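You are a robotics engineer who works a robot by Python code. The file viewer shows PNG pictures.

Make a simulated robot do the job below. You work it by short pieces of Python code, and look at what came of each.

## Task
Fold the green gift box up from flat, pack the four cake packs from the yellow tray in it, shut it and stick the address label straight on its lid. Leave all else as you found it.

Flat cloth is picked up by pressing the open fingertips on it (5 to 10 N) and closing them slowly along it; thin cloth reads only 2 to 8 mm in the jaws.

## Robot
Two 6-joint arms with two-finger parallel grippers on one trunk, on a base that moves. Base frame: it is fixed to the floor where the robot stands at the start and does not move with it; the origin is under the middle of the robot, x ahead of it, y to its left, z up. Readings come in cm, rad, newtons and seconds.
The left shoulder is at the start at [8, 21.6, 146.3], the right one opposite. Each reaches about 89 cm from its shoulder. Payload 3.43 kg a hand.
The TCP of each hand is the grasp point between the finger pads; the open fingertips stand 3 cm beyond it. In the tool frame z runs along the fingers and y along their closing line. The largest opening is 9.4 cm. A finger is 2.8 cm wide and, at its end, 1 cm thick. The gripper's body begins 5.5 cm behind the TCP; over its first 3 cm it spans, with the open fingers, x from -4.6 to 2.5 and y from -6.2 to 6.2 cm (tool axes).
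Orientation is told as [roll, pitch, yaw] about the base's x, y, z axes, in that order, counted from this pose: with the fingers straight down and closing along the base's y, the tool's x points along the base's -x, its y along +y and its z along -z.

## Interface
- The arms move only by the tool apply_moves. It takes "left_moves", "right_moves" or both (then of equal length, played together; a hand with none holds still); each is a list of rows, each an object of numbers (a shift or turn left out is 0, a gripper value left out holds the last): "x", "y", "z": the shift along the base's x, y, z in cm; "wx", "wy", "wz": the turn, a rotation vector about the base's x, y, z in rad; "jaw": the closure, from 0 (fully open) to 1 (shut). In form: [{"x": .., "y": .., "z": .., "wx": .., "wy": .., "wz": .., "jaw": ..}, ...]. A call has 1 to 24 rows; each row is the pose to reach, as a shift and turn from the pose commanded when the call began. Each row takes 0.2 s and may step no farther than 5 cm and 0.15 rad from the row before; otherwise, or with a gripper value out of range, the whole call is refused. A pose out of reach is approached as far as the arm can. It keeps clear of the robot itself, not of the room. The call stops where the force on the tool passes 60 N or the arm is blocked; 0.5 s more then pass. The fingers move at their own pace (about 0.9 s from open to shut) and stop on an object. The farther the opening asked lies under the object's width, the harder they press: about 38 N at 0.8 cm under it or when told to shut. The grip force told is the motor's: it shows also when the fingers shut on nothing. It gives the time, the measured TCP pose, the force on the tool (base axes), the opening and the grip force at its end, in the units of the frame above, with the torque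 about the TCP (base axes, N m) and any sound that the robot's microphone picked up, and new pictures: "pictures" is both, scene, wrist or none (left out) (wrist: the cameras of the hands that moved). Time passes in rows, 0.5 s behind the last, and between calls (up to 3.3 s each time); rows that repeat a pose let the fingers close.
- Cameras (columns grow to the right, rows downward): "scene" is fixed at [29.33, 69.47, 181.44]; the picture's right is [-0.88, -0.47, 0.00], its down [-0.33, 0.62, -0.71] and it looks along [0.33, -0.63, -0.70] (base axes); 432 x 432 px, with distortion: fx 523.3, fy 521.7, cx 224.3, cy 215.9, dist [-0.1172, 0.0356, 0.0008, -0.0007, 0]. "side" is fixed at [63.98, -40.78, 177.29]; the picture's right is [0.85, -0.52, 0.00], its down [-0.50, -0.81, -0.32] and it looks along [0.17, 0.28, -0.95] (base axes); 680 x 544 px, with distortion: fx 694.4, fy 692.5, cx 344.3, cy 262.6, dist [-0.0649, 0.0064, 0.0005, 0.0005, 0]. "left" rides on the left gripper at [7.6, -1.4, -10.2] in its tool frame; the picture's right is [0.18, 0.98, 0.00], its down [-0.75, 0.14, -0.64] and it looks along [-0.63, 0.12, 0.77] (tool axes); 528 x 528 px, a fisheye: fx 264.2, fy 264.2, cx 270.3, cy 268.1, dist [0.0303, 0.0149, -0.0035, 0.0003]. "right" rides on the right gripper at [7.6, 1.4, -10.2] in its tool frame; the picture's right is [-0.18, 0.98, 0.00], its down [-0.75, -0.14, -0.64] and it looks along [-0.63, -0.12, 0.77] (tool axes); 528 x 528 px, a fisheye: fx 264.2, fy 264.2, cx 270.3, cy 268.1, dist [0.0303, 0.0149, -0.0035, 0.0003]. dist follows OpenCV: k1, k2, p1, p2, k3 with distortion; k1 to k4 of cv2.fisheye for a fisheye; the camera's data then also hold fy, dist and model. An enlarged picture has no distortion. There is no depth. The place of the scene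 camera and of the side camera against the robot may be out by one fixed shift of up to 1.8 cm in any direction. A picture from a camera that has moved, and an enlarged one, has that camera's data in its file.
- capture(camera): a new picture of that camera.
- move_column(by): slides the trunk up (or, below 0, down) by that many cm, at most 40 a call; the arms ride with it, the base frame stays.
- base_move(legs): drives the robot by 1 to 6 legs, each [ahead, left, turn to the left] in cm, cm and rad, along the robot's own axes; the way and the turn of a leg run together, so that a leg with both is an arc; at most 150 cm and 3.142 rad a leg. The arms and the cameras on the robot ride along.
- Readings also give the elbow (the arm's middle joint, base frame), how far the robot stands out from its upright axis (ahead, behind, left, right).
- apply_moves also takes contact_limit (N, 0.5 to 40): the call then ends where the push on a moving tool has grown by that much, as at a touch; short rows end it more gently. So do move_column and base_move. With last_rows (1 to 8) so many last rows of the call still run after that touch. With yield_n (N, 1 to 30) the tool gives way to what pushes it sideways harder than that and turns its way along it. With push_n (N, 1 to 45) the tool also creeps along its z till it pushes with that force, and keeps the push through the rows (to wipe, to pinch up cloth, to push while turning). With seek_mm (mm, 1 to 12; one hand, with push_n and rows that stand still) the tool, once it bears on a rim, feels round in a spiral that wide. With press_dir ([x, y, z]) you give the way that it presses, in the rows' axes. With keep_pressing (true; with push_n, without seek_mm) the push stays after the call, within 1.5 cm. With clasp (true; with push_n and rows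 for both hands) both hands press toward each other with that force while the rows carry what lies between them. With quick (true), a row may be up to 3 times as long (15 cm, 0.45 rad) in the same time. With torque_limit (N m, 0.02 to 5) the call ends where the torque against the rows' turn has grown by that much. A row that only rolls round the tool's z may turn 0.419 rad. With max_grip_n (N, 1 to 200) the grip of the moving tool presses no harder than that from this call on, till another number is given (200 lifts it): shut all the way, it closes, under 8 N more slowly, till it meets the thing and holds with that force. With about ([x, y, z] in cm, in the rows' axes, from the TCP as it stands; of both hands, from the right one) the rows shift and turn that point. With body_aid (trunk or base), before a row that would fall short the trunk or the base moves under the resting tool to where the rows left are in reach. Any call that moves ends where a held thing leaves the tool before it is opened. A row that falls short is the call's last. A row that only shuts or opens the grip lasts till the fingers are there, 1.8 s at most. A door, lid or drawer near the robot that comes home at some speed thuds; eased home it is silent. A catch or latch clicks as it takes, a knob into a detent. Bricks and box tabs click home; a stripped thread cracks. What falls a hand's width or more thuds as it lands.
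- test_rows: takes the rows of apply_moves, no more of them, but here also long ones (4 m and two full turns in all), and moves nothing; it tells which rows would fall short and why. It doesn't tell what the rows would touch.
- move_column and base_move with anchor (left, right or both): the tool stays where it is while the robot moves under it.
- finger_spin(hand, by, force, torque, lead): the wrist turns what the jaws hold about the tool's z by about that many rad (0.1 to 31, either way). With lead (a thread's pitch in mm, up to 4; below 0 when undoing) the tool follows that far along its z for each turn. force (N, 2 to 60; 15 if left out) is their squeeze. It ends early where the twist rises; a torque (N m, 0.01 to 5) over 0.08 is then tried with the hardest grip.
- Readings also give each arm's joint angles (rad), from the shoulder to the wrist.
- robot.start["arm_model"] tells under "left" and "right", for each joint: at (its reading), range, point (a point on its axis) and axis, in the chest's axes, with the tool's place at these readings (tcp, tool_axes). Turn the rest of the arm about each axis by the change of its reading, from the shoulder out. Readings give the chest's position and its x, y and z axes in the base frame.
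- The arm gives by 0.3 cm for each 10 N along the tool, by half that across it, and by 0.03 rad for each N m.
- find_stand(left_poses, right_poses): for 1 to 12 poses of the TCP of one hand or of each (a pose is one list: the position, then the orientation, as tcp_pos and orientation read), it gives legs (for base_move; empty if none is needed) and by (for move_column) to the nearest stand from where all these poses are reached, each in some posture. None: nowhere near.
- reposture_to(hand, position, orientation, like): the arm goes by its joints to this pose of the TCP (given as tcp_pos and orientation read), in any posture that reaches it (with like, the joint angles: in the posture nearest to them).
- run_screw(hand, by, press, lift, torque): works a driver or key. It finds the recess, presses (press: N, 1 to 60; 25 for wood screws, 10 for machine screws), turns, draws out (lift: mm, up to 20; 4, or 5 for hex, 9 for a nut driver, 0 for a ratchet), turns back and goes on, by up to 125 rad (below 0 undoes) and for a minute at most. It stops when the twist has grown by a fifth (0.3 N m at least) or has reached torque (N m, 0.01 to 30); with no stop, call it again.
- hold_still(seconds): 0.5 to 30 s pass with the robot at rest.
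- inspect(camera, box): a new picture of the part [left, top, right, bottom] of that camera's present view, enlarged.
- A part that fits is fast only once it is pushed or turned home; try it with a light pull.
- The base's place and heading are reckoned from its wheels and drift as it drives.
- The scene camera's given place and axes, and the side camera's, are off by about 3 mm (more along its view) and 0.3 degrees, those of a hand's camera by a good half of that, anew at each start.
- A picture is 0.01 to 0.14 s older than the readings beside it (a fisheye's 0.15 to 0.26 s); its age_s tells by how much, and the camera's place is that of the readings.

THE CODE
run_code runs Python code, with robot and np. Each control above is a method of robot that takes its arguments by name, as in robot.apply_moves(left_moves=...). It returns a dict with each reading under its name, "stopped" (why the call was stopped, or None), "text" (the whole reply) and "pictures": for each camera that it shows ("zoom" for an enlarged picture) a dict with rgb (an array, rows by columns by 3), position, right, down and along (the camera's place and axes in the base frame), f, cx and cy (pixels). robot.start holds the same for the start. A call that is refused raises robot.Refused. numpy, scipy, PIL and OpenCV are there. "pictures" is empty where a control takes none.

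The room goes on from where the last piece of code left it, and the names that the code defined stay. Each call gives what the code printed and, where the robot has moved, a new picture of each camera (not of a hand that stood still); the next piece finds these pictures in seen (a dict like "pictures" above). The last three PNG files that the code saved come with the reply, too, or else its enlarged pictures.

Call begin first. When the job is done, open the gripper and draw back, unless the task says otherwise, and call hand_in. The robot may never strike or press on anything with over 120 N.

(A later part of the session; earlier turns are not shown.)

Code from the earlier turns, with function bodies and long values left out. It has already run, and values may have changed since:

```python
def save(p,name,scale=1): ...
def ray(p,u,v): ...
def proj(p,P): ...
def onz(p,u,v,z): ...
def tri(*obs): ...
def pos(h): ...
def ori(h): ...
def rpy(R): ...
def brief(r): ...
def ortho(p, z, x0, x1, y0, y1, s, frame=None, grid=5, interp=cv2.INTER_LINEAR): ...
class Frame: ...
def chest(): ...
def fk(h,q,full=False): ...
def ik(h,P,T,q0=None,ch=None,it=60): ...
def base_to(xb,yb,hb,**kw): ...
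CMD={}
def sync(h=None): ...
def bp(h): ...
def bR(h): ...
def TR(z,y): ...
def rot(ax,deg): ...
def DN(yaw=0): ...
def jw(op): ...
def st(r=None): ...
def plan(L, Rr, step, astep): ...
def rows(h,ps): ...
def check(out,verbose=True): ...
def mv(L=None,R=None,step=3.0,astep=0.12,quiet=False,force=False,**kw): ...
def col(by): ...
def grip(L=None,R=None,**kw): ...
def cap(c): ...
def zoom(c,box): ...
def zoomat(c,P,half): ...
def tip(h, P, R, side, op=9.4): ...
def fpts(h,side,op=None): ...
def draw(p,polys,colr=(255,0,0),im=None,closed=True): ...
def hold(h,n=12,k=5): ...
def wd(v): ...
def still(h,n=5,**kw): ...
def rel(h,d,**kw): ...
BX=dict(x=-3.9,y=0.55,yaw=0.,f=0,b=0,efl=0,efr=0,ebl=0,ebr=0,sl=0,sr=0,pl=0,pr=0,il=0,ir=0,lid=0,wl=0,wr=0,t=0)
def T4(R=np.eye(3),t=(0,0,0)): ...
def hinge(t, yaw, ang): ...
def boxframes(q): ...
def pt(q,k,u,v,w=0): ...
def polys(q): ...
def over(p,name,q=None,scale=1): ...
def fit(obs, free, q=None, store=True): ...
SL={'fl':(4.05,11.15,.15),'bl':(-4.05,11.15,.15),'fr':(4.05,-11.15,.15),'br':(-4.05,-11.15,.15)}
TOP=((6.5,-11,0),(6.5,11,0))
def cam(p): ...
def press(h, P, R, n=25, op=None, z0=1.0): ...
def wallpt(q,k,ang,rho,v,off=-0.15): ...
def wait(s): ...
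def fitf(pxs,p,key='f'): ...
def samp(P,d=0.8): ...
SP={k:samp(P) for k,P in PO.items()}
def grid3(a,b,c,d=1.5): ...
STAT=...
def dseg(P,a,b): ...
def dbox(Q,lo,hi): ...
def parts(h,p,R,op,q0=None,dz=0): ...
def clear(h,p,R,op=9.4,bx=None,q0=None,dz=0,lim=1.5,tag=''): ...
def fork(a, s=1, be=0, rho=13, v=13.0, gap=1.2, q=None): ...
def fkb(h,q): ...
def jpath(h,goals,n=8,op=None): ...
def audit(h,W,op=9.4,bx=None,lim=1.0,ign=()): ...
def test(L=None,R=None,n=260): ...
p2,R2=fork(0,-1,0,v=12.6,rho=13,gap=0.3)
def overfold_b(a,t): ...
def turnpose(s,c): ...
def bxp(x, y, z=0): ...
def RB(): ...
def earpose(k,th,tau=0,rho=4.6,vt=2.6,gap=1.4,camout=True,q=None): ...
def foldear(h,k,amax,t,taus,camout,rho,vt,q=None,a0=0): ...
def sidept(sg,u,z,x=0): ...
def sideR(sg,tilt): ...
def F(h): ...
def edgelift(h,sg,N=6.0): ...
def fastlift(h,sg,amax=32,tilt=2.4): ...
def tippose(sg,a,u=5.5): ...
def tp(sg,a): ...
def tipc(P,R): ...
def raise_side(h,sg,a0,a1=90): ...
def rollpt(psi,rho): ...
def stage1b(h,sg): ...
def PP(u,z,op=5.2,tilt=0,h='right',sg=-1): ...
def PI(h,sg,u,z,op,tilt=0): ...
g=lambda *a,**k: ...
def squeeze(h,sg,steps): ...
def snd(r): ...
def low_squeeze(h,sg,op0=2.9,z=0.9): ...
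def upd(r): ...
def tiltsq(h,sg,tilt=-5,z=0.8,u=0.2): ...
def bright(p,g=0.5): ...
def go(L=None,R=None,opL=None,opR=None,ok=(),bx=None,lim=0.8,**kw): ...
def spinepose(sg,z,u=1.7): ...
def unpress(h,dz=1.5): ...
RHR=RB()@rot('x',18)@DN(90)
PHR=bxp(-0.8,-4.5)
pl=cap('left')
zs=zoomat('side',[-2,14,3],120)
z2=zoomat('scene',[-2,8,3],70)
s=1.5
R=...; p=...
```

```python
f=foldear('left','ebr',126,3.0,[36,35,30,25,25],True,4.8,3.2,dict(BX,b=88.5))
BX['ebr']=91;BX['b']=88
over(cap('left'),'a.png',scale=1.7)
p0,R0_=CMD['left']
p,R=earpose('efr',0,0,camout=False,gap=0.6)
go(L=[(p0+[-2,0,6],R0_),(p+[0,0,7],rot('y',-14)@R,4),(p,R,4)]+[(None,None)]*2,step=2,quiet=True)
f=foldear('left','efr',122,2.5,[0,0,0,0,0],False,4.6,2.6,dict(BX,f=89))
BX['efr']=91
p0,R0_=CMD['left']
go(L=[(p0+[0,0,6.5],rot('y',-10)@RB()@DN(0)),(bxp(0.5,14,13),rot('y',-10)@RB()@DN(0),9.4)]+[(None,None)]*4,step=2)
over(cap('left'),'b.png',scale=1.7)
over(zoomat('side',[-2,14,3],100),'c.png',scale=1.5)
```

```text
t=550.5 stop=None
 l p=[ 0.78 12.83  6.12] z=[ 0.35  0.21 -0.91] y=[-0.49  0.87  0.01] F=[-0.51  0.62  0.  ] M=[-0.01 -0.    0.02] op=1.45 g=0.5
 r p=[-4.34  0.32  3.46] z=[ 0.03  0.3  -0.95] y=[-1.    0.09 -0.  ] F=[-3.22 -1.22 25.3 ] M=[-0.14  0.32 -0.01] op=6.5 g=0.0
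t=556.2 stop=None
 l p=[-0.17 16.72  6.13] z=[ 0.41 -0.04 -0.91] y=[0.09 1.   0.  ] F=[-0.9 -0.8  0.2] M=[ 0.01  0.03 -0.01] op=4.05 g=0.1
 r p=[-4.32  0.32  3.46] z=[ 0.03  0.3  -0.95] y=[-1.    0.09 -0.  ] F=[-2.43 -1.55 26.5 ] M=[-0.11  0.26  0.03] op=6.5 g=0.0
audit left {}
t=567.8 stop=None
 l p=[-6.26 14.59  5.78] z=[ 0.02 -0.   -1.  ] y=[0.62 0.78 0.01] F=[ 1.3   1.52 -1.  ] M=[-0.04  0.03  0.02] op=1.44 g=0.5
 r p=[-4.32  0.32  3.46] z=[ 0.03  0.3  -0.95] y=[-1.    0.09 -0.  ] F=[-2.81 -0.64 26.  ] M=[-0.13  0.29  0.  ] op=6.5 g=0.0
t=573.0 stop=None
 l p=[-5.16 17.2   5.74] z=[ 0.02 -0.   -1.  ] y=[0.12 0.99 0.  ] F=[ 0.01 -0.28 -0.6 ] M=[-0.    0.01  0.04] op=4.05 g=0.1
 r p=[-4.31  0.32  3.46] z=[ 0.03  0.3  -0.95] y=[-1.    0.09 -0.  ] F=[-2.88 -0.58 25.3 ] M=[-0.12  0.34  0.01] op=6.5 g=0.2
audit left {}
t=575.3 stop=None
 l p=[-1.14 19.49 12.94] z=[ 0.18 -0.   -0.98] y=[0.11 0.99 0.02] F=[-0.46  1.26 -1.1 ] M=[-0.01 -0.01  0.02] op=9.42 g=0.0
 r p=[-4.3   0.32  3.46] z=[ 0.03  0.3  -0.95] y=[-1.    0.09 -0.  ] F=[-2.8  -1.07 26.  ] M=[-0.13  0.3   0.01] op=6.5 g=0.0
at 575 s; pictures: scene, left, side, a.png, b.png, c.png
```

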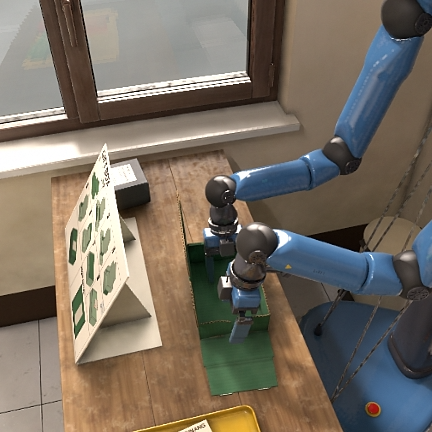

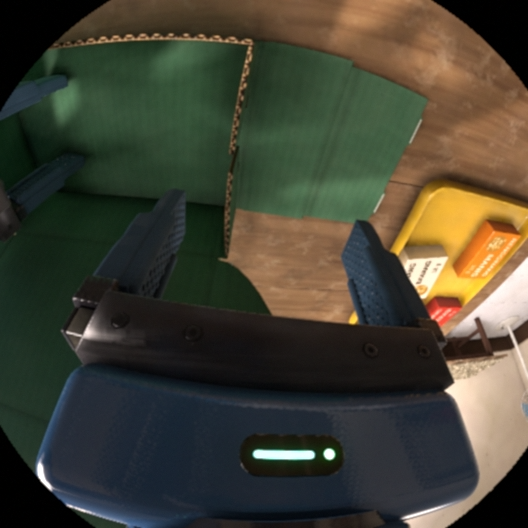

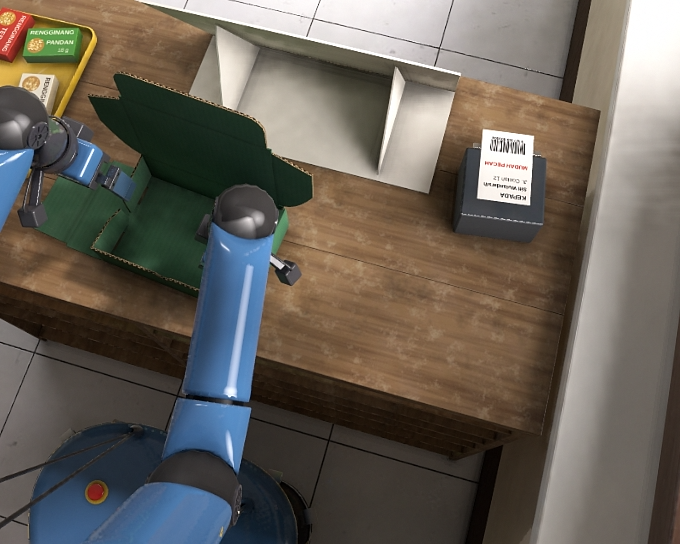

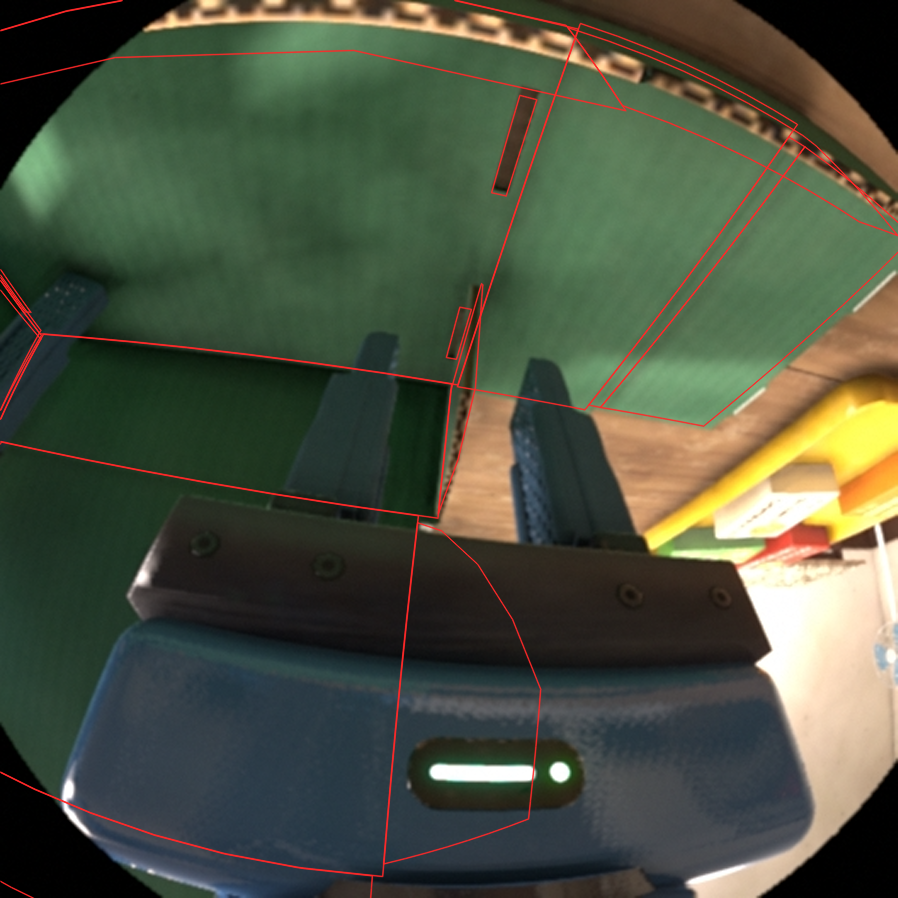

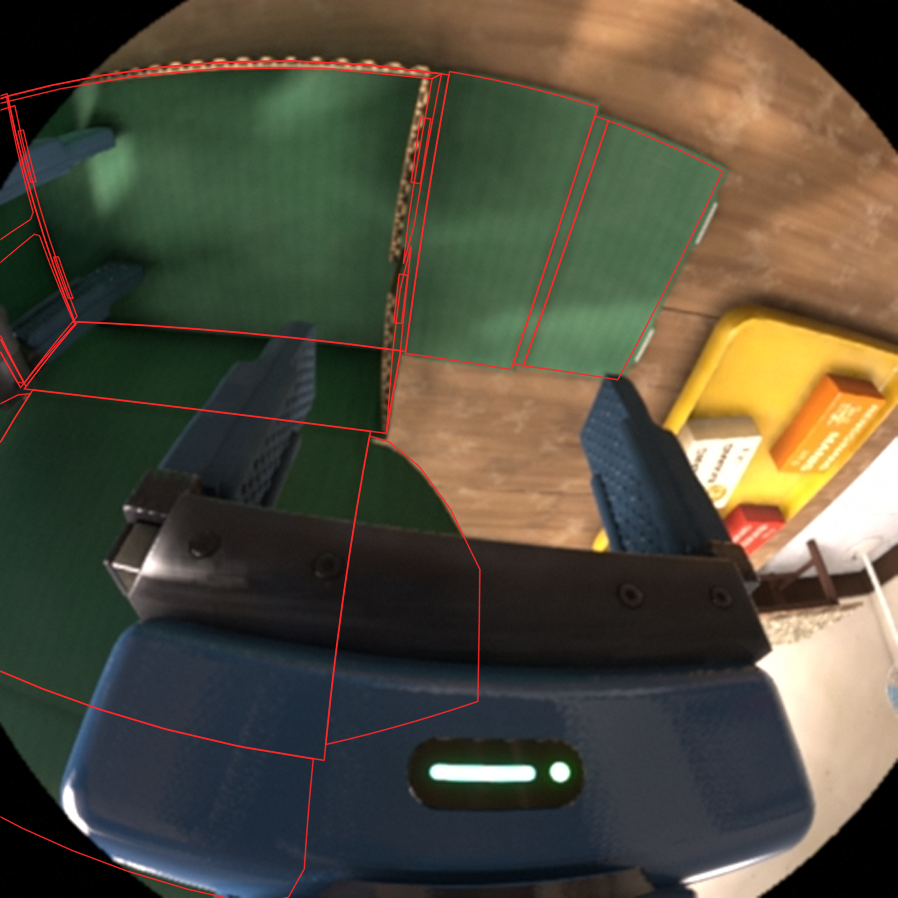

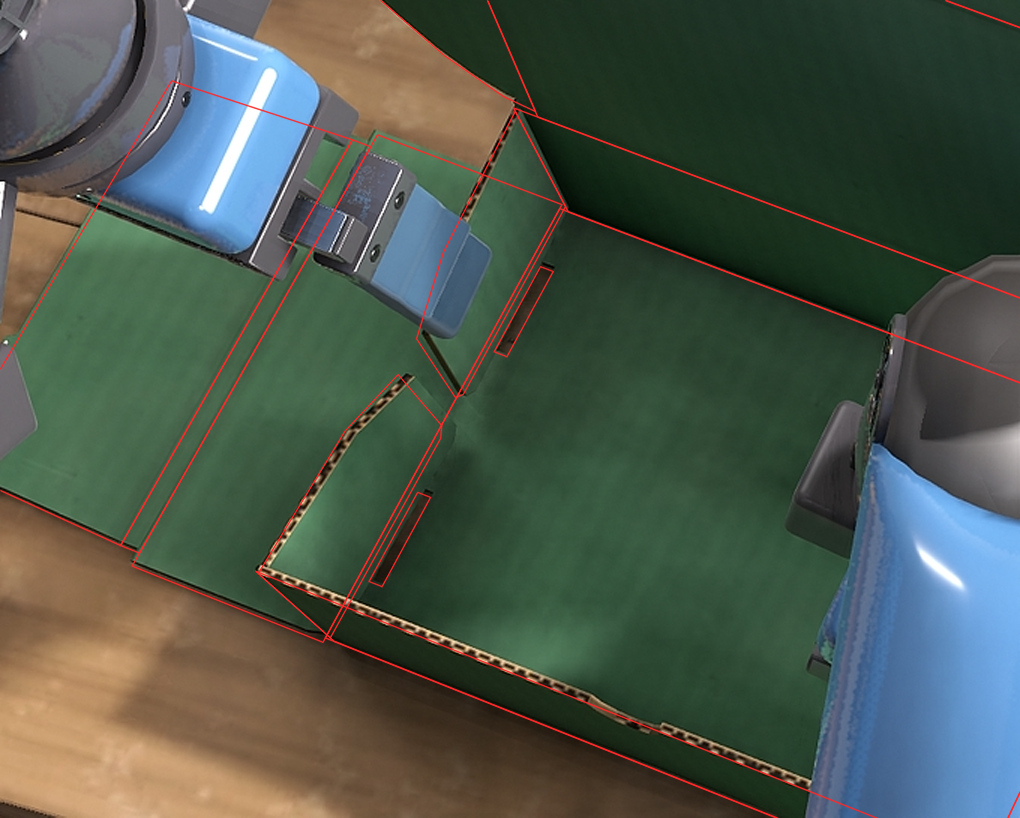

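```python
import inspect as _i
print({k:(v.min(0),v.max(0)) for k,v in STAT.items()})
```

```text
{'table': (array([-16.8, -49. , -20. ]), array([36., 60.,  0.])), 'card': (array([ 15.6, -26. ,   0. ]), array([33.5, 16. , 26.7])), 'disp': (array([  9.5, -42. ,   0. ]), array([ 22., -30.,   8.])), 'tray': (array([ 0. , 34.5,  4.5]), array([29. , 54. ,  4.5])), 'wall': (array([-60., -50., -10.]), array([ 30., -50.,  10.]))}
at 575 s; pictures: none, as the robot has not moved
```

```python
p=cap('side');over(p,'a',BX,1.5);p2=cap('scene');over(p2,'b',BX,2);p3=cap('left');save(p3,'c',1.5);st()
```

```text
Traceback (most recent call last):
  File "code95", line 1, in <module>
    p=cap('side');over(p,'a',BX,1.5);p2=cap('scene');over(p2,'b',BX,2);p3=cap('left');save(p3,'c',1.5);st()
                  ~~~~^^^^^^^^^^^^^^
  File "code29", line 40, in over
    save(draw(p,polys(BX if q is None else q),(255,40,40)),name)
    ~~~~^^^^^^^^^^^^^^^^^^^^^^^^^^^^^^^^^^^^^^^^^^^^^^^^^^^^^^^^
  File "code1", line 7, in save
    im.save(name)
    ~~~~~~~^^^^^^
ValueError: unknown file extension:
at 575 s; pictures: none, as the robot has not moved
```

```python
p=cap('side');over(p,'a.png',BX,1.5);p2=cap('scene');over(p2,'b.png',BX,2);p3=cap('left');save(p3,'c.png',1.5);st()
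```

```text
 l p=[-1.14 19.49 12.94] z=[ 0.18 -0.   -0.98] y=[0.11 0.99 0.02] F=[-0.46  1.26 -1.1 ] M=[-0.01 -0.01  0.02] op=9.42 g=0.0
 r p=[-4.3   0.32  3.46] z=[ 0.03  0.3  -0.95] y=[-1.    0.09 -0.  ] F=[-2.8  -1.07 26.  ] M=[-0.13  0.3   0.01] op=6.5 g=0.0
at 575 s; pictures: a.png, b.png, c.png
```

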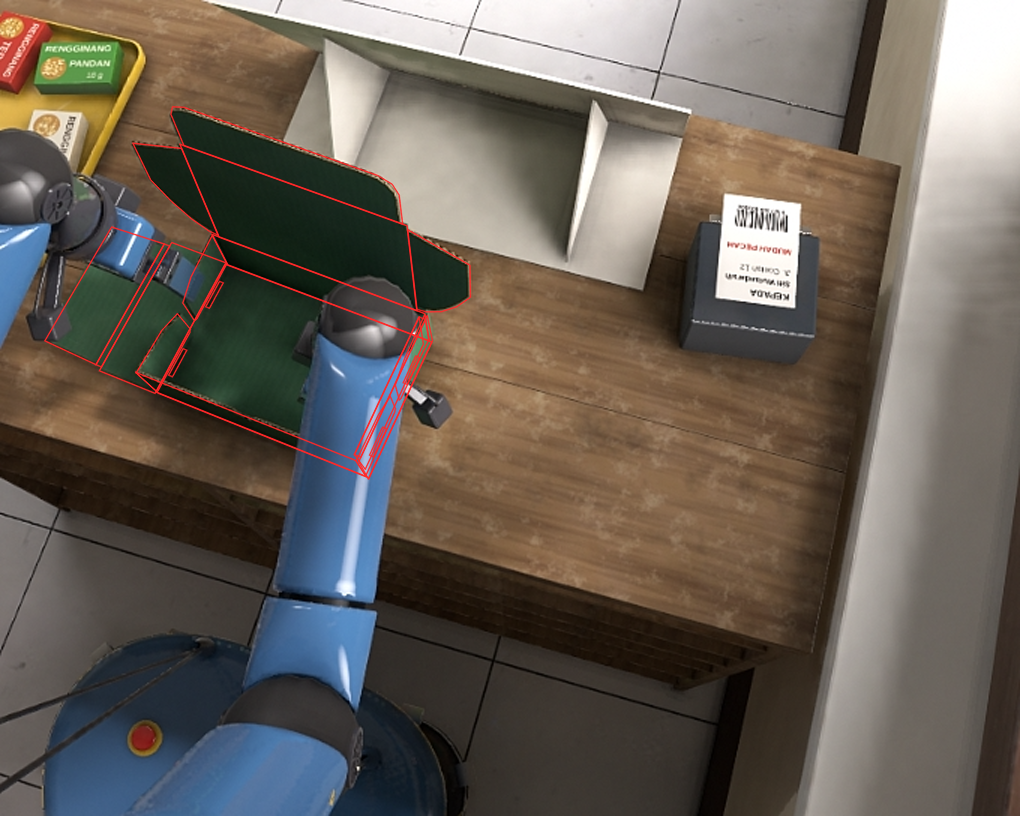

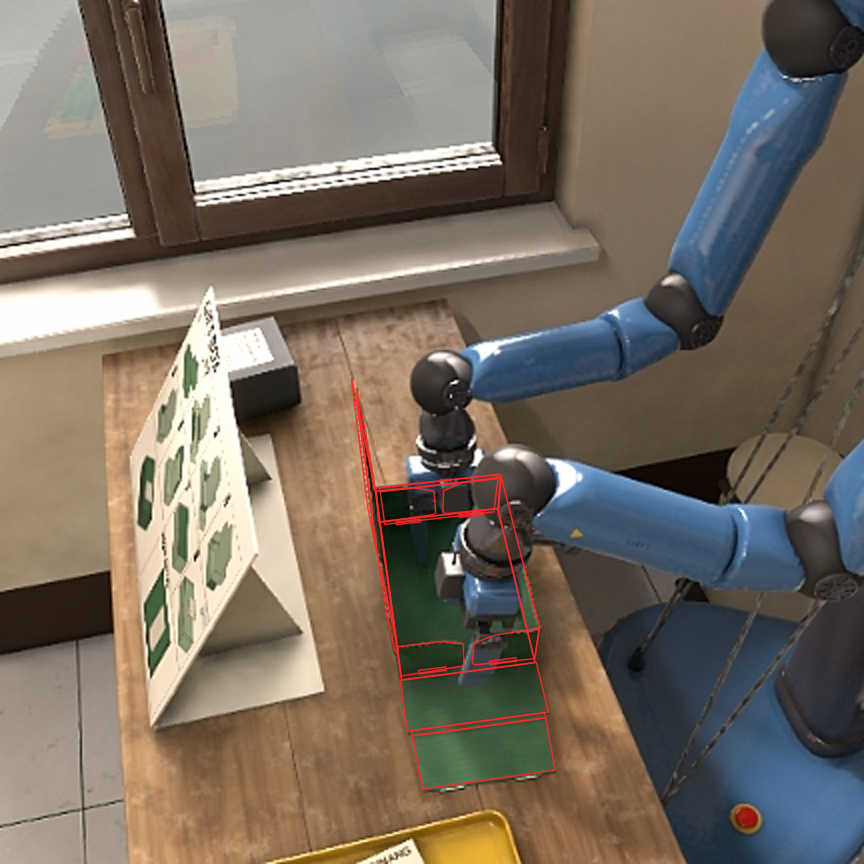

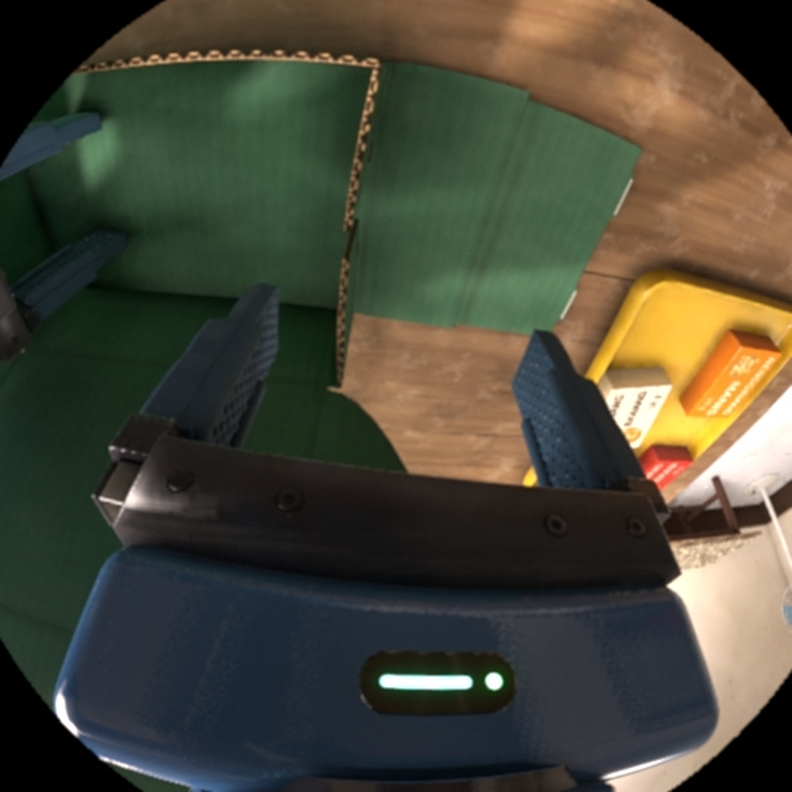

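```python
sg=1
Fm=boxframes(BX);Pall={k:(SP[k]@Fm[k].T)[:,:3] for k in SP}
A=sidept(sg,0,0)
for a in (40,50,55):
    Rr=rot(RB()[:,0],-sg*a)
    for k in ('wr','lid','t'):
        Q=(Pall[k]-A)@Rr.T+A
        m=(Q[:,1]>33.5)
        print(a,k,'minz',Q[:,2].min().round(1),'over tray minz',Q[m,2].min().round(1) if m.any() else None,'xmax',Q[:,0].max().round(1))
for a in (0,20,40,55):
    p,R=tp(sg,a);clear('left',p,R,0.7,tag=str(a))
p,R=tippose(1,0);print(p,R)
print(CMD)
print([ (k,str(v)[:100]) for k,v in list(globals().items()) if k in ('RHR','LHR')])
```

```text
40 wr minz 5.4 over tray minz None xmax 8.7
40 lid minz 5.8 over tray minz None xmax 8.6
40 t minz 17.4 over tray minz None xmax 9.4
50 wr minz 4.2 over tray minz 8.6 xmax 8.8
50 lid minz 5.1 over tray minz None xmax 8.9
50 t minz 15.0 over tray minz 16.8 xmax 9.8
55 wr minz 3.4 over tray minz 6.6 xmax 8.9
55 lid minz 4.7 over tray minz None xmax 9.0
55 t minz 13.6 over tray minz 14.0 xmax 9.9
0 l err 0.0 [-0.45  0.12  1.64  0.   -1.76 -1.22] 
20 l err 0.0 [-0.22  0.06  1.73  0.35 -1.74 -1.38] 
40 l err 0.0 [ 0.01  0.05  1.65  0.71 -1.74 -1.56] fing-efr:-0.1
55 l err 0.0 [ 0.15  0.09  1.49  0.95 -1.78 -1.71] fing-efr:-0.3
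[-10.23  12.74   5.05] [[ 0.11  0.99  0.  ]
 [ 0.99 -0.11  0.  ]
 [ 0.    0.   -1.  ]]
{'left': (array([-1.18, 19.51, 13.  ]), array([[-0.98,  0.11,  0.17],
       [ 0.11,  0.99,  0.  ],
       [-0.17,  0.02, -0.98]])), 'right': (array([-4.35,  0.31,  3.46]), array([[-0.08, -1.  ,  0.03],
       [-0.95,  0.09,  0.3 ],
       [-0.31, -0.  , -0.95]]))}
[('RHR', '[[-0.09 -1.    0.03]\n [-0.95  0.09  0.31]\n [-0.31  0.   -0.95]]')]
at 575 s; pictures: none, as the robot has not moved
```

```python
unpress('right',1.5)
p,R=CMD['right']
go(R=[(p+[0,-2.0,9],RHR,6.5),([-6,-14,15],RHR,6.5)],quiet=True)
pl,Rl=tippose(1,0)
go(L=[(np.array([-4,19,15.]),None,4.0),(pl+[0,0,8],Rl,3.0),(None,None),(None,None)],quiet=True)
st()
p3=cap('left');over(p3,'c.png',BX,1.5);over(cap('side'),'a.png',BX,1.5)
```

```text
audit right {'IK': (np.float64(1.2), 11)}
Traceback (most recent call last):
  File "code98", line 3, in <module>
    go(R=[(p+[0,-2.0,9],RHR,6.5),([-6,-14,15],RHR,6.5)],quiet=True)
    ~~^^^^^^^^^^^^^^^^^^^^^^^^^^^^^^^^^^^^^^^^^^^^^^^^^^^^^^^^^^^^^
  File "code85", line 10, in go
    if bad: raise RuntimeError(f'audit {bad}')
            ^^^^^^^^^^^^^^^^^^^^^^^^^^^^^^^^^^
RuntimeError: audit {'IK': (np.float64(1.2), 11)}
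at 577 s; pictures: scene, right, side
```

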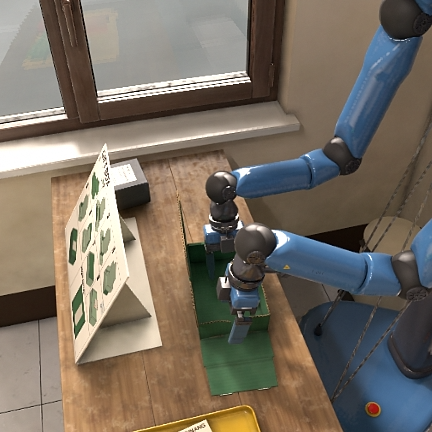

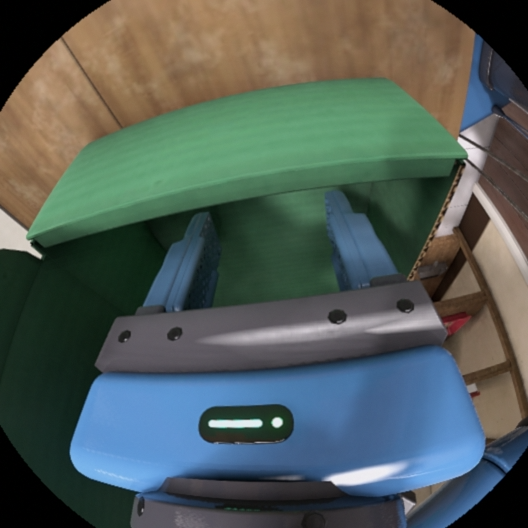

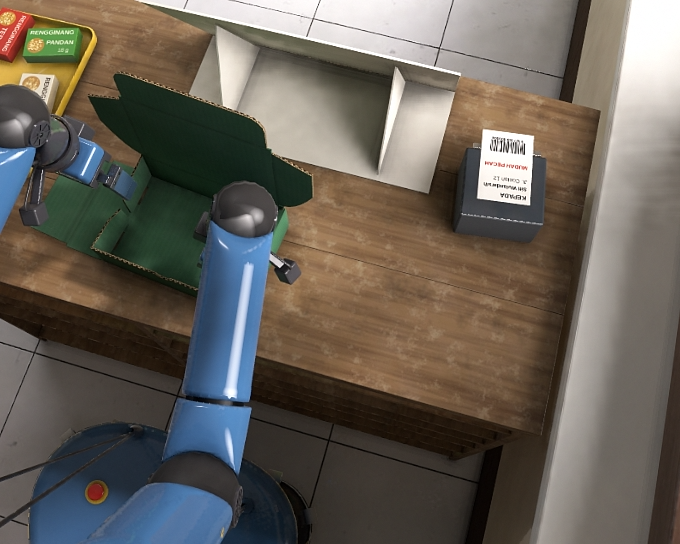

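```python
p,R=CMD['right'];RP=rot('y',-15)@RHR
go(R=[(p+[0,-2.0,7],RHR,6.5),([-4,-6,13],rot('y',-8)@RHR,6.5),([-4,-16,13],RP,6.5)],quiet=True)
pl,Rl=tippose(1,0)
go(L=[(np.array([-5,18,13.]),None,4.0),(pl+[0,0,6.5],rot('y',-5)@Rl,3.0),(None,None),(None,None),(None,None)],quiet=True)
st()
p3=cap('left');over(p3,'c.png',BX,1.5);over(cap('side'),'a.png',BX,1.5)
```

```text
audit right {}
audit left {}
 l p=[-10.14  12.75  11.69] z=[ 0.09 -0.   -1.  ] y=[ 0.99 -0.11  0.09] F=[ 0.98  0.31 -0.4 ] M=[-0.04 -0.    0.  ] op=2.99 g=0.1
 r p=[ -4.13 -15.94  13.14] z=[ 0.28  0.31 -0.91] y=[-0.96  0.1  -0.26] F=[-0.28 -0.15 -0.7 ] M=[-0.02 -0.04 -0.01] op=6.51 g=0.1
at 584 s; pictures: scene, right, left, side, c.png, a.png
```

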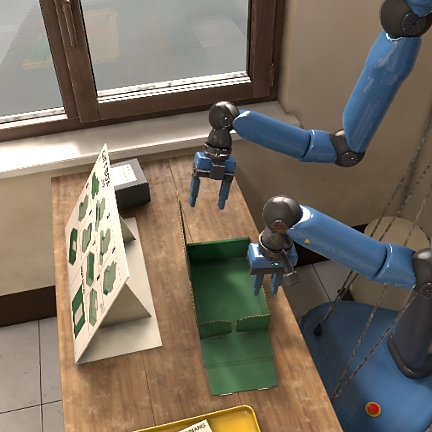

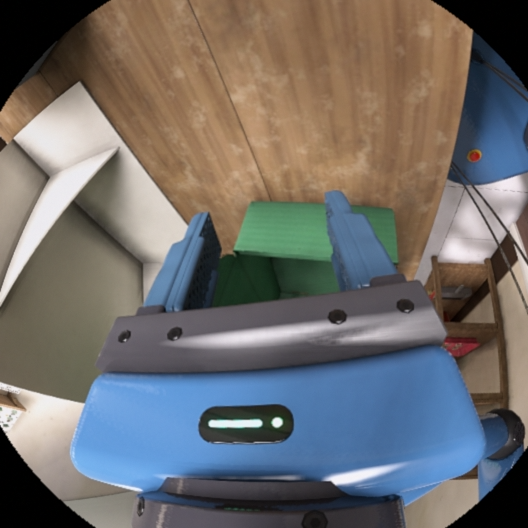

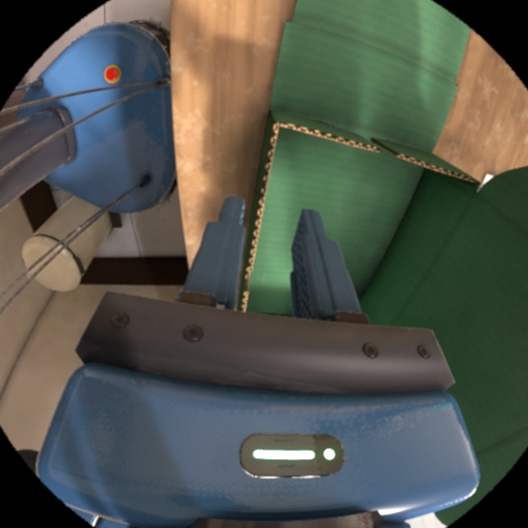

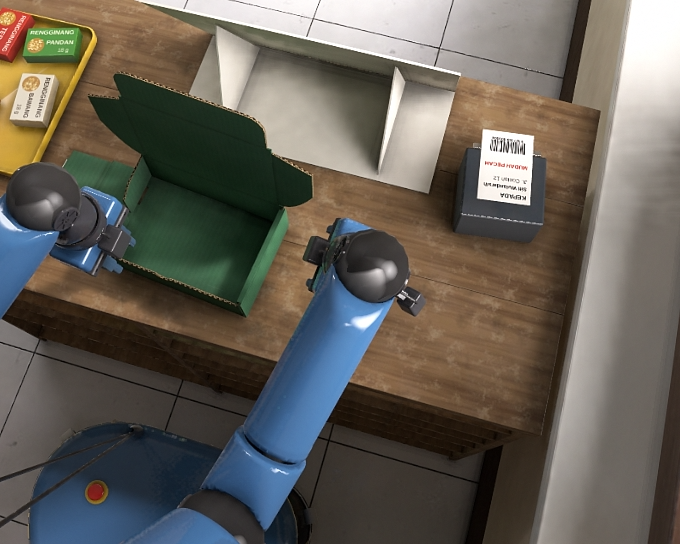

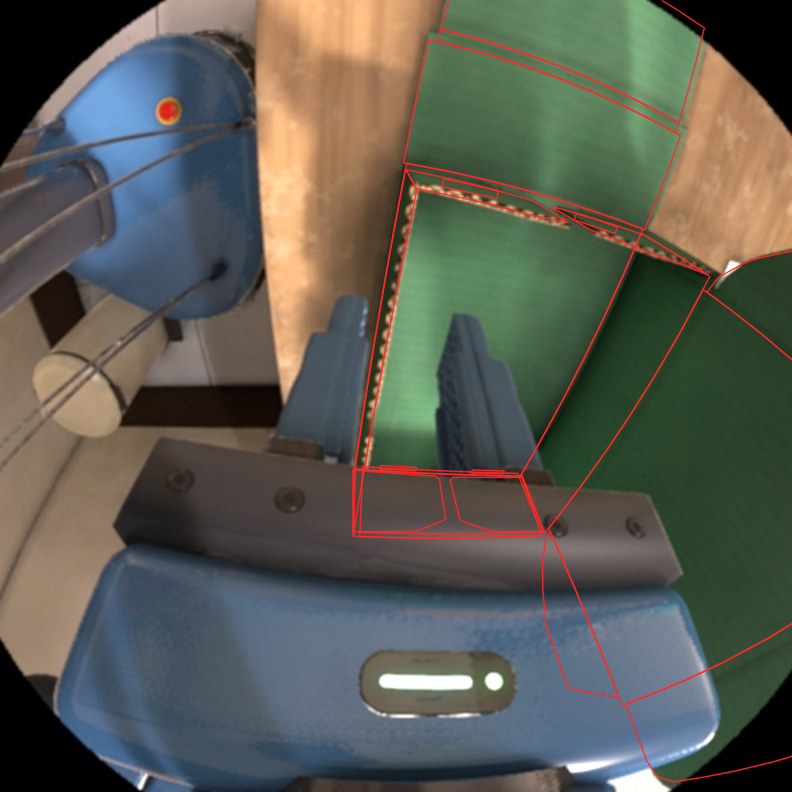

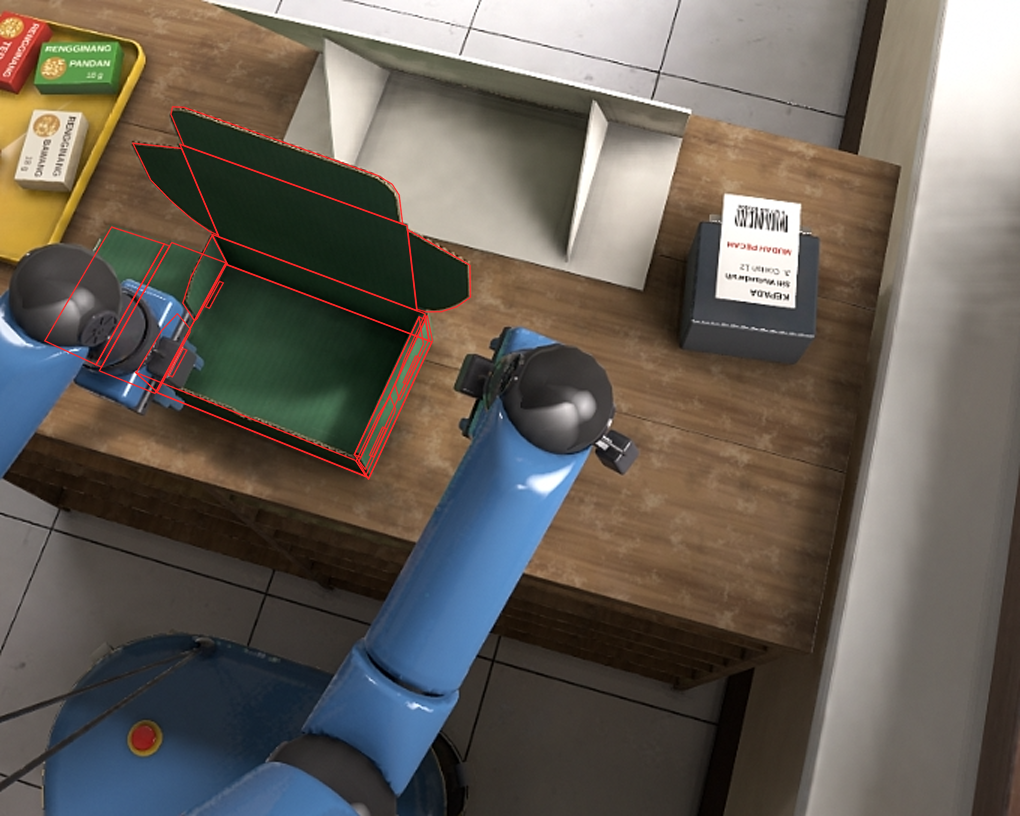

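```python
r=mv(L=[(pl+[0,0,4.2],Rl,3.0),(pl,Rl,3.0),(None,None)],step=1.2,contact_limit=6)
if r['stopped'] is None:
    r=mv(L=[(None,None,0)]+[(None,None)]*5,max_grip_n=28)
    r=mv(L=[tp(1,a) for a in (3,8,14,20,25,30)]+[(None,None)]*2,astep=0.08)
```

```text
t=587.2 stop=None
 l p=[-10.26  12.59   4.98] z=[ 0.01  0.   -1.  ] y=[ 0.99 -0.11  0.  ] F=[ 0.16 -0.7  -0.6 ] M=[0.05 0.01 0.  ] op=2.99 g=0.0
 r p=[ -4.12 -15.94  13.13] z=[ 0.28  0.31 -0.91] y=[-0.96  0.1  -0.26] F=[-0.14 -0.    1.1 ] M=[-0.03 -0.   -0.01] op=6.51 g=0.1
t=589.4 stop=None
 l p=[-10.23  12.58   4.98] z=[ 0. -0. -1.] y=[ 0.99 -0.11  0.  ] F=[0.42 0.29 1.  ] M=[-0.02 -0.02 -0.02] op=0.73 g=32.9
 r p=[ -4.13 -15.94  13.14] z=[ 0.28  0.31 -0.91] y=[-0.96  0.1  -0.26] F=[-1.43  0.38 -0.8 ] M=[ 0.   -0.01 -0.01] op=6.51 g=0.0
t=592.1 stop=None
 l p=[-9.89 15.94  7.4 ] z=[-0.05 -0.49 -0.87] y=[ 0.99 -0.11  0.  ] F=[-0.48 -0.51  0.4 ] M=[ 0.17 -0.02  0.  ] op=0.73 g=32.7
 r p=[ -4.13 -15.96  13.13] z=[ 0.28  0.31 -0.91] y=[-0.96  0.1  -0.26] F=[-0.43  0.13 -0.1 ] M=[0.02 0.04 0.  ] op=6.51 g=0.1
at 592 s; pictures: scene, left, side
```

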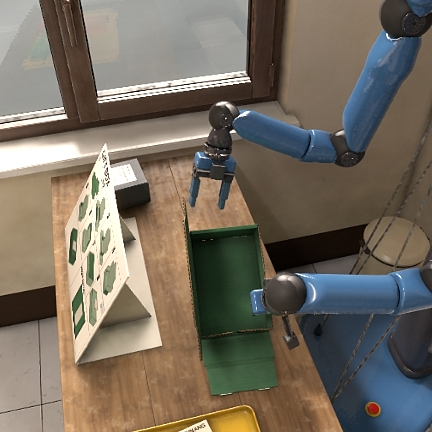

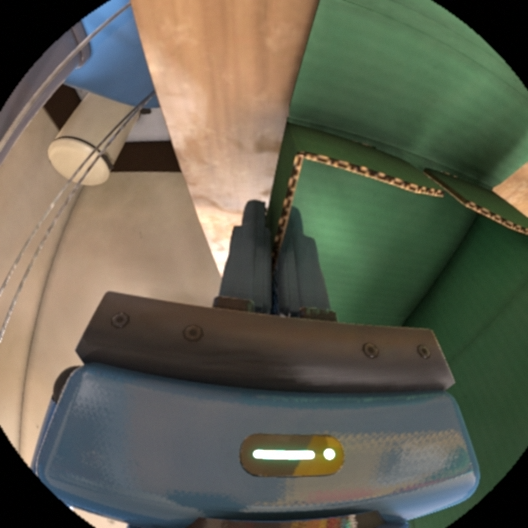

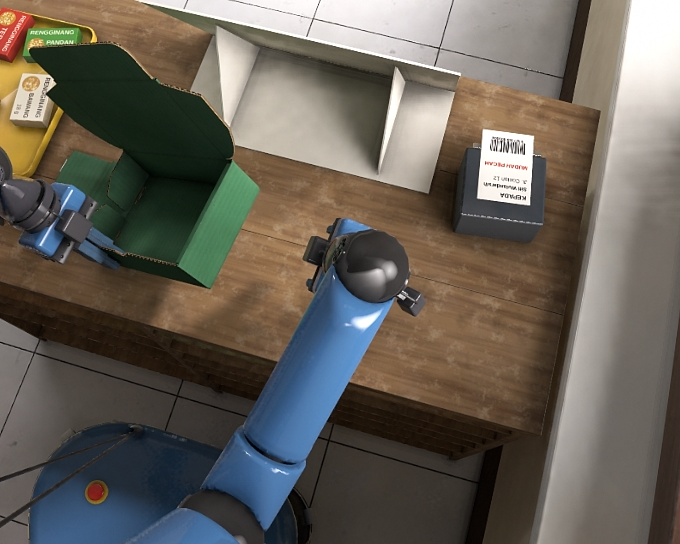

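```python
r=mv(L=[tp(1,a) for a in (35,40,45,50,55)]+[(None,None)]*2,astep=0.08)
save(cap('scene'),'b.png',1.5)
if r['stopped'] is None: wait(4)
r=mv(L=[tp(1,a) for a in (48,40,32,24,16,10,5,2,0)]+[(None,None)]*2,astep=0.1)
r=mv(L=[(None,None,3.0)]+[(None,None)]*4,max_grip_n=200,quiet=True)
r=mv(L=[(pl+[0,0,6.5],rot('y',-5)@Rl,3.0)]+[(None,None)]*3,step=1.5)
q=dict(BX);q['sr']=30
over(cap('left'),'c.png',q,1.5);over(cap('scene'),'a.png',q,2)
```

```text
t=594.6 stop=None
 l p=[-9.47 19.1   7.68] z=[-0.09 -0.82 -0.57] y=[ 0.99 -0.11  0.  ] F=[-0.26 -0.86  1.5 ] M=[ 0.11 -0.01  0.  ] op=0.73 g=32.5
 r p=[ -4.14 -15.94  13.14] z=[ 0.28  0.31 -0.91] y=[-0.96  0.1  -0.26] F=[ 0.31 -1.12 -0.4 ] M=[0.01 0.01 0.  ] op=6.51 g=0.2
t=602.4 stop=None
 l p=[-10.2   12.78   5.05] z=[ 0.   -0.01 -1.  ] y=[ 0.99 -0.11  0.  ] F=[ 0.51 -0.48  0.7 ] M=[ 0.06  0.04 -0.02] op=0.73 g=32.2
 r p=[ -4.13 -15.94  13.14] z=[ 0.28  0.31 -0.91] y=[-0.96  0.1  -0.26] F=[-0.63 -0.23  1.1 ] M=[ 0.01  0.02 -0.01] op=6.51 g=0.1
t=606.2 stop=None
 l p=[-10.15  12.65  11.56] z=[ 0.09 -0.01 -1.  ] y=[ 0.99 -0.11  0.09] F=[0.69 0.44 0.4 ] M=[-0.01  0.03 -0.03] op=3.03 g=0.0
 r p=[ -4.12 -15.95  13.13] z=[ 0.28  0.31 -0.91] y=[-0.96  0.1  -0.26] F=[-0.56 -0.16  0.3 ] M=[-0.01  0.01  0.02] op=6.51 g=0.0
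at 606 s; pictures: scene, left, side, b.png, c.png, a.png
```

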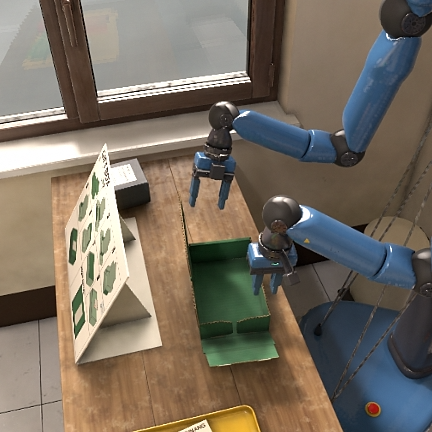

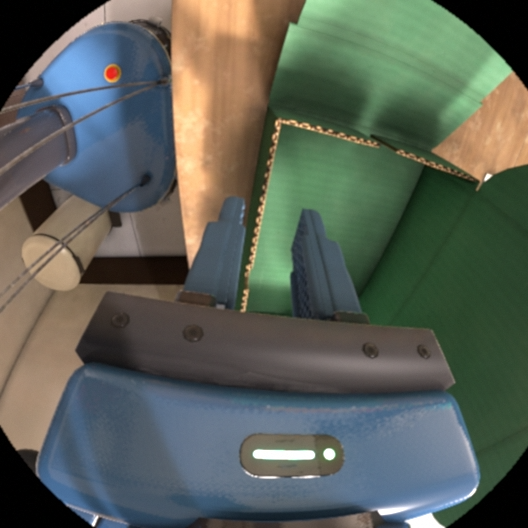

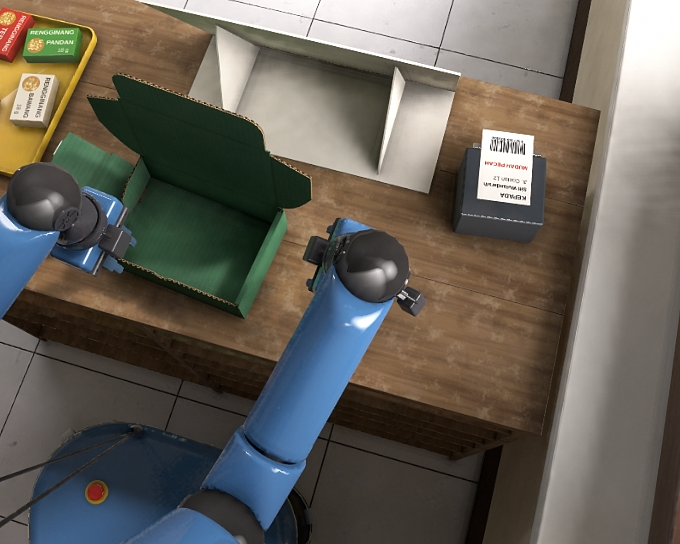

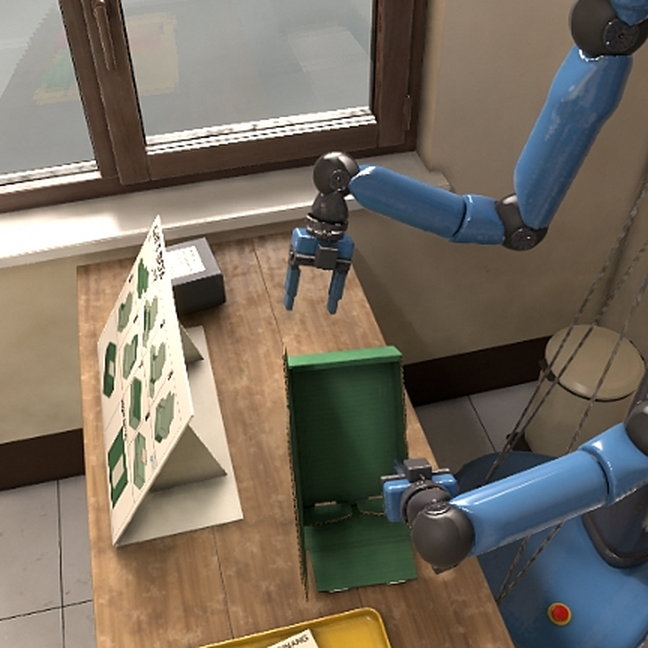

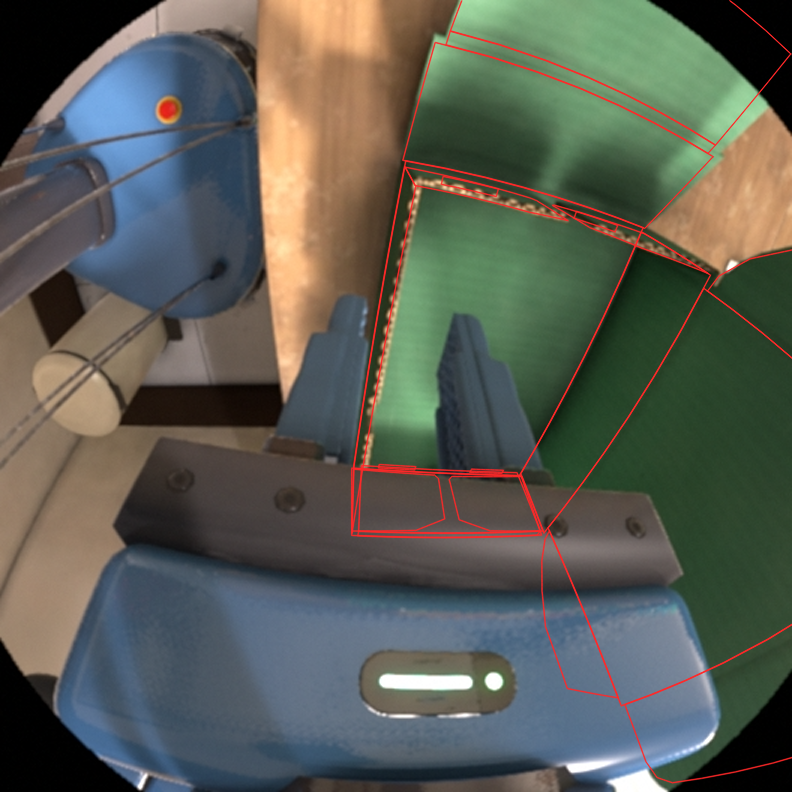

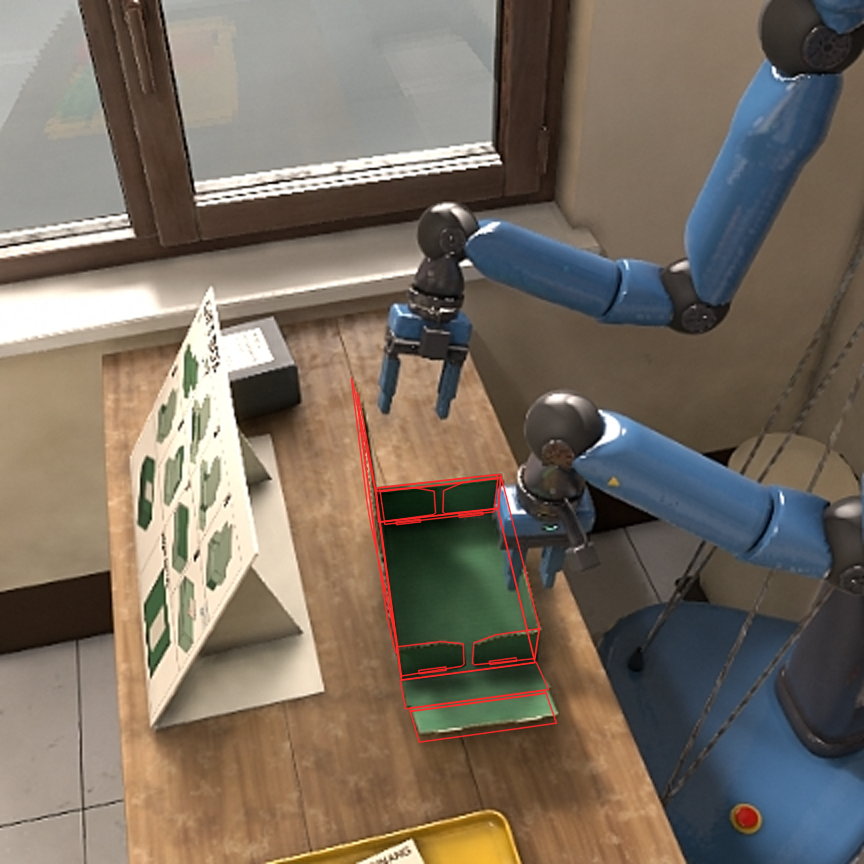

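```python
BX['sr']=33
Rs=sideR(1,8)
W=[(np.array([-6,20,14.]),rot('y',-10)@RB()@DN(-45),9.4),(tip('left',sidept(1,-13.5,11.0),Rs,1),rot('y',-5)@Rs,9.4),(None,None),(None,None),(None,None)]
go(L=W,quiet=True);st()
zs=zoomat('side',bxp(0,2,4),130);over(zs,'a.png',BX,1.5)
zc=zoomat('scene',bxp(0,3,4),75);over(zc,'b.png',BX,2)
pw=cap('left');over(pw,'c.png',BX,1.5)
```

```text
audit left {}
 l p=[-0.94 26.47 14.57] z=[ 0.07 -0.14 -0.99] y=[ 0.12  0.98 -0.13] F=[-0.39  1.19  0.8 ] M=[0.01 0.02 0.04] op=9.4 g=0.1
 r p=[ -4.14 -15.95  13.14] z=[ 0.28  0.31 -0.91] y=[-0.96  0.1  -0.26] F=[0.75 1.08 0.6 ] M=[-0.01  0.01  0.01] op=6.51 g=0.0
at 610 s; pictures: scene, left, side, a.png, b.png, c.png
```

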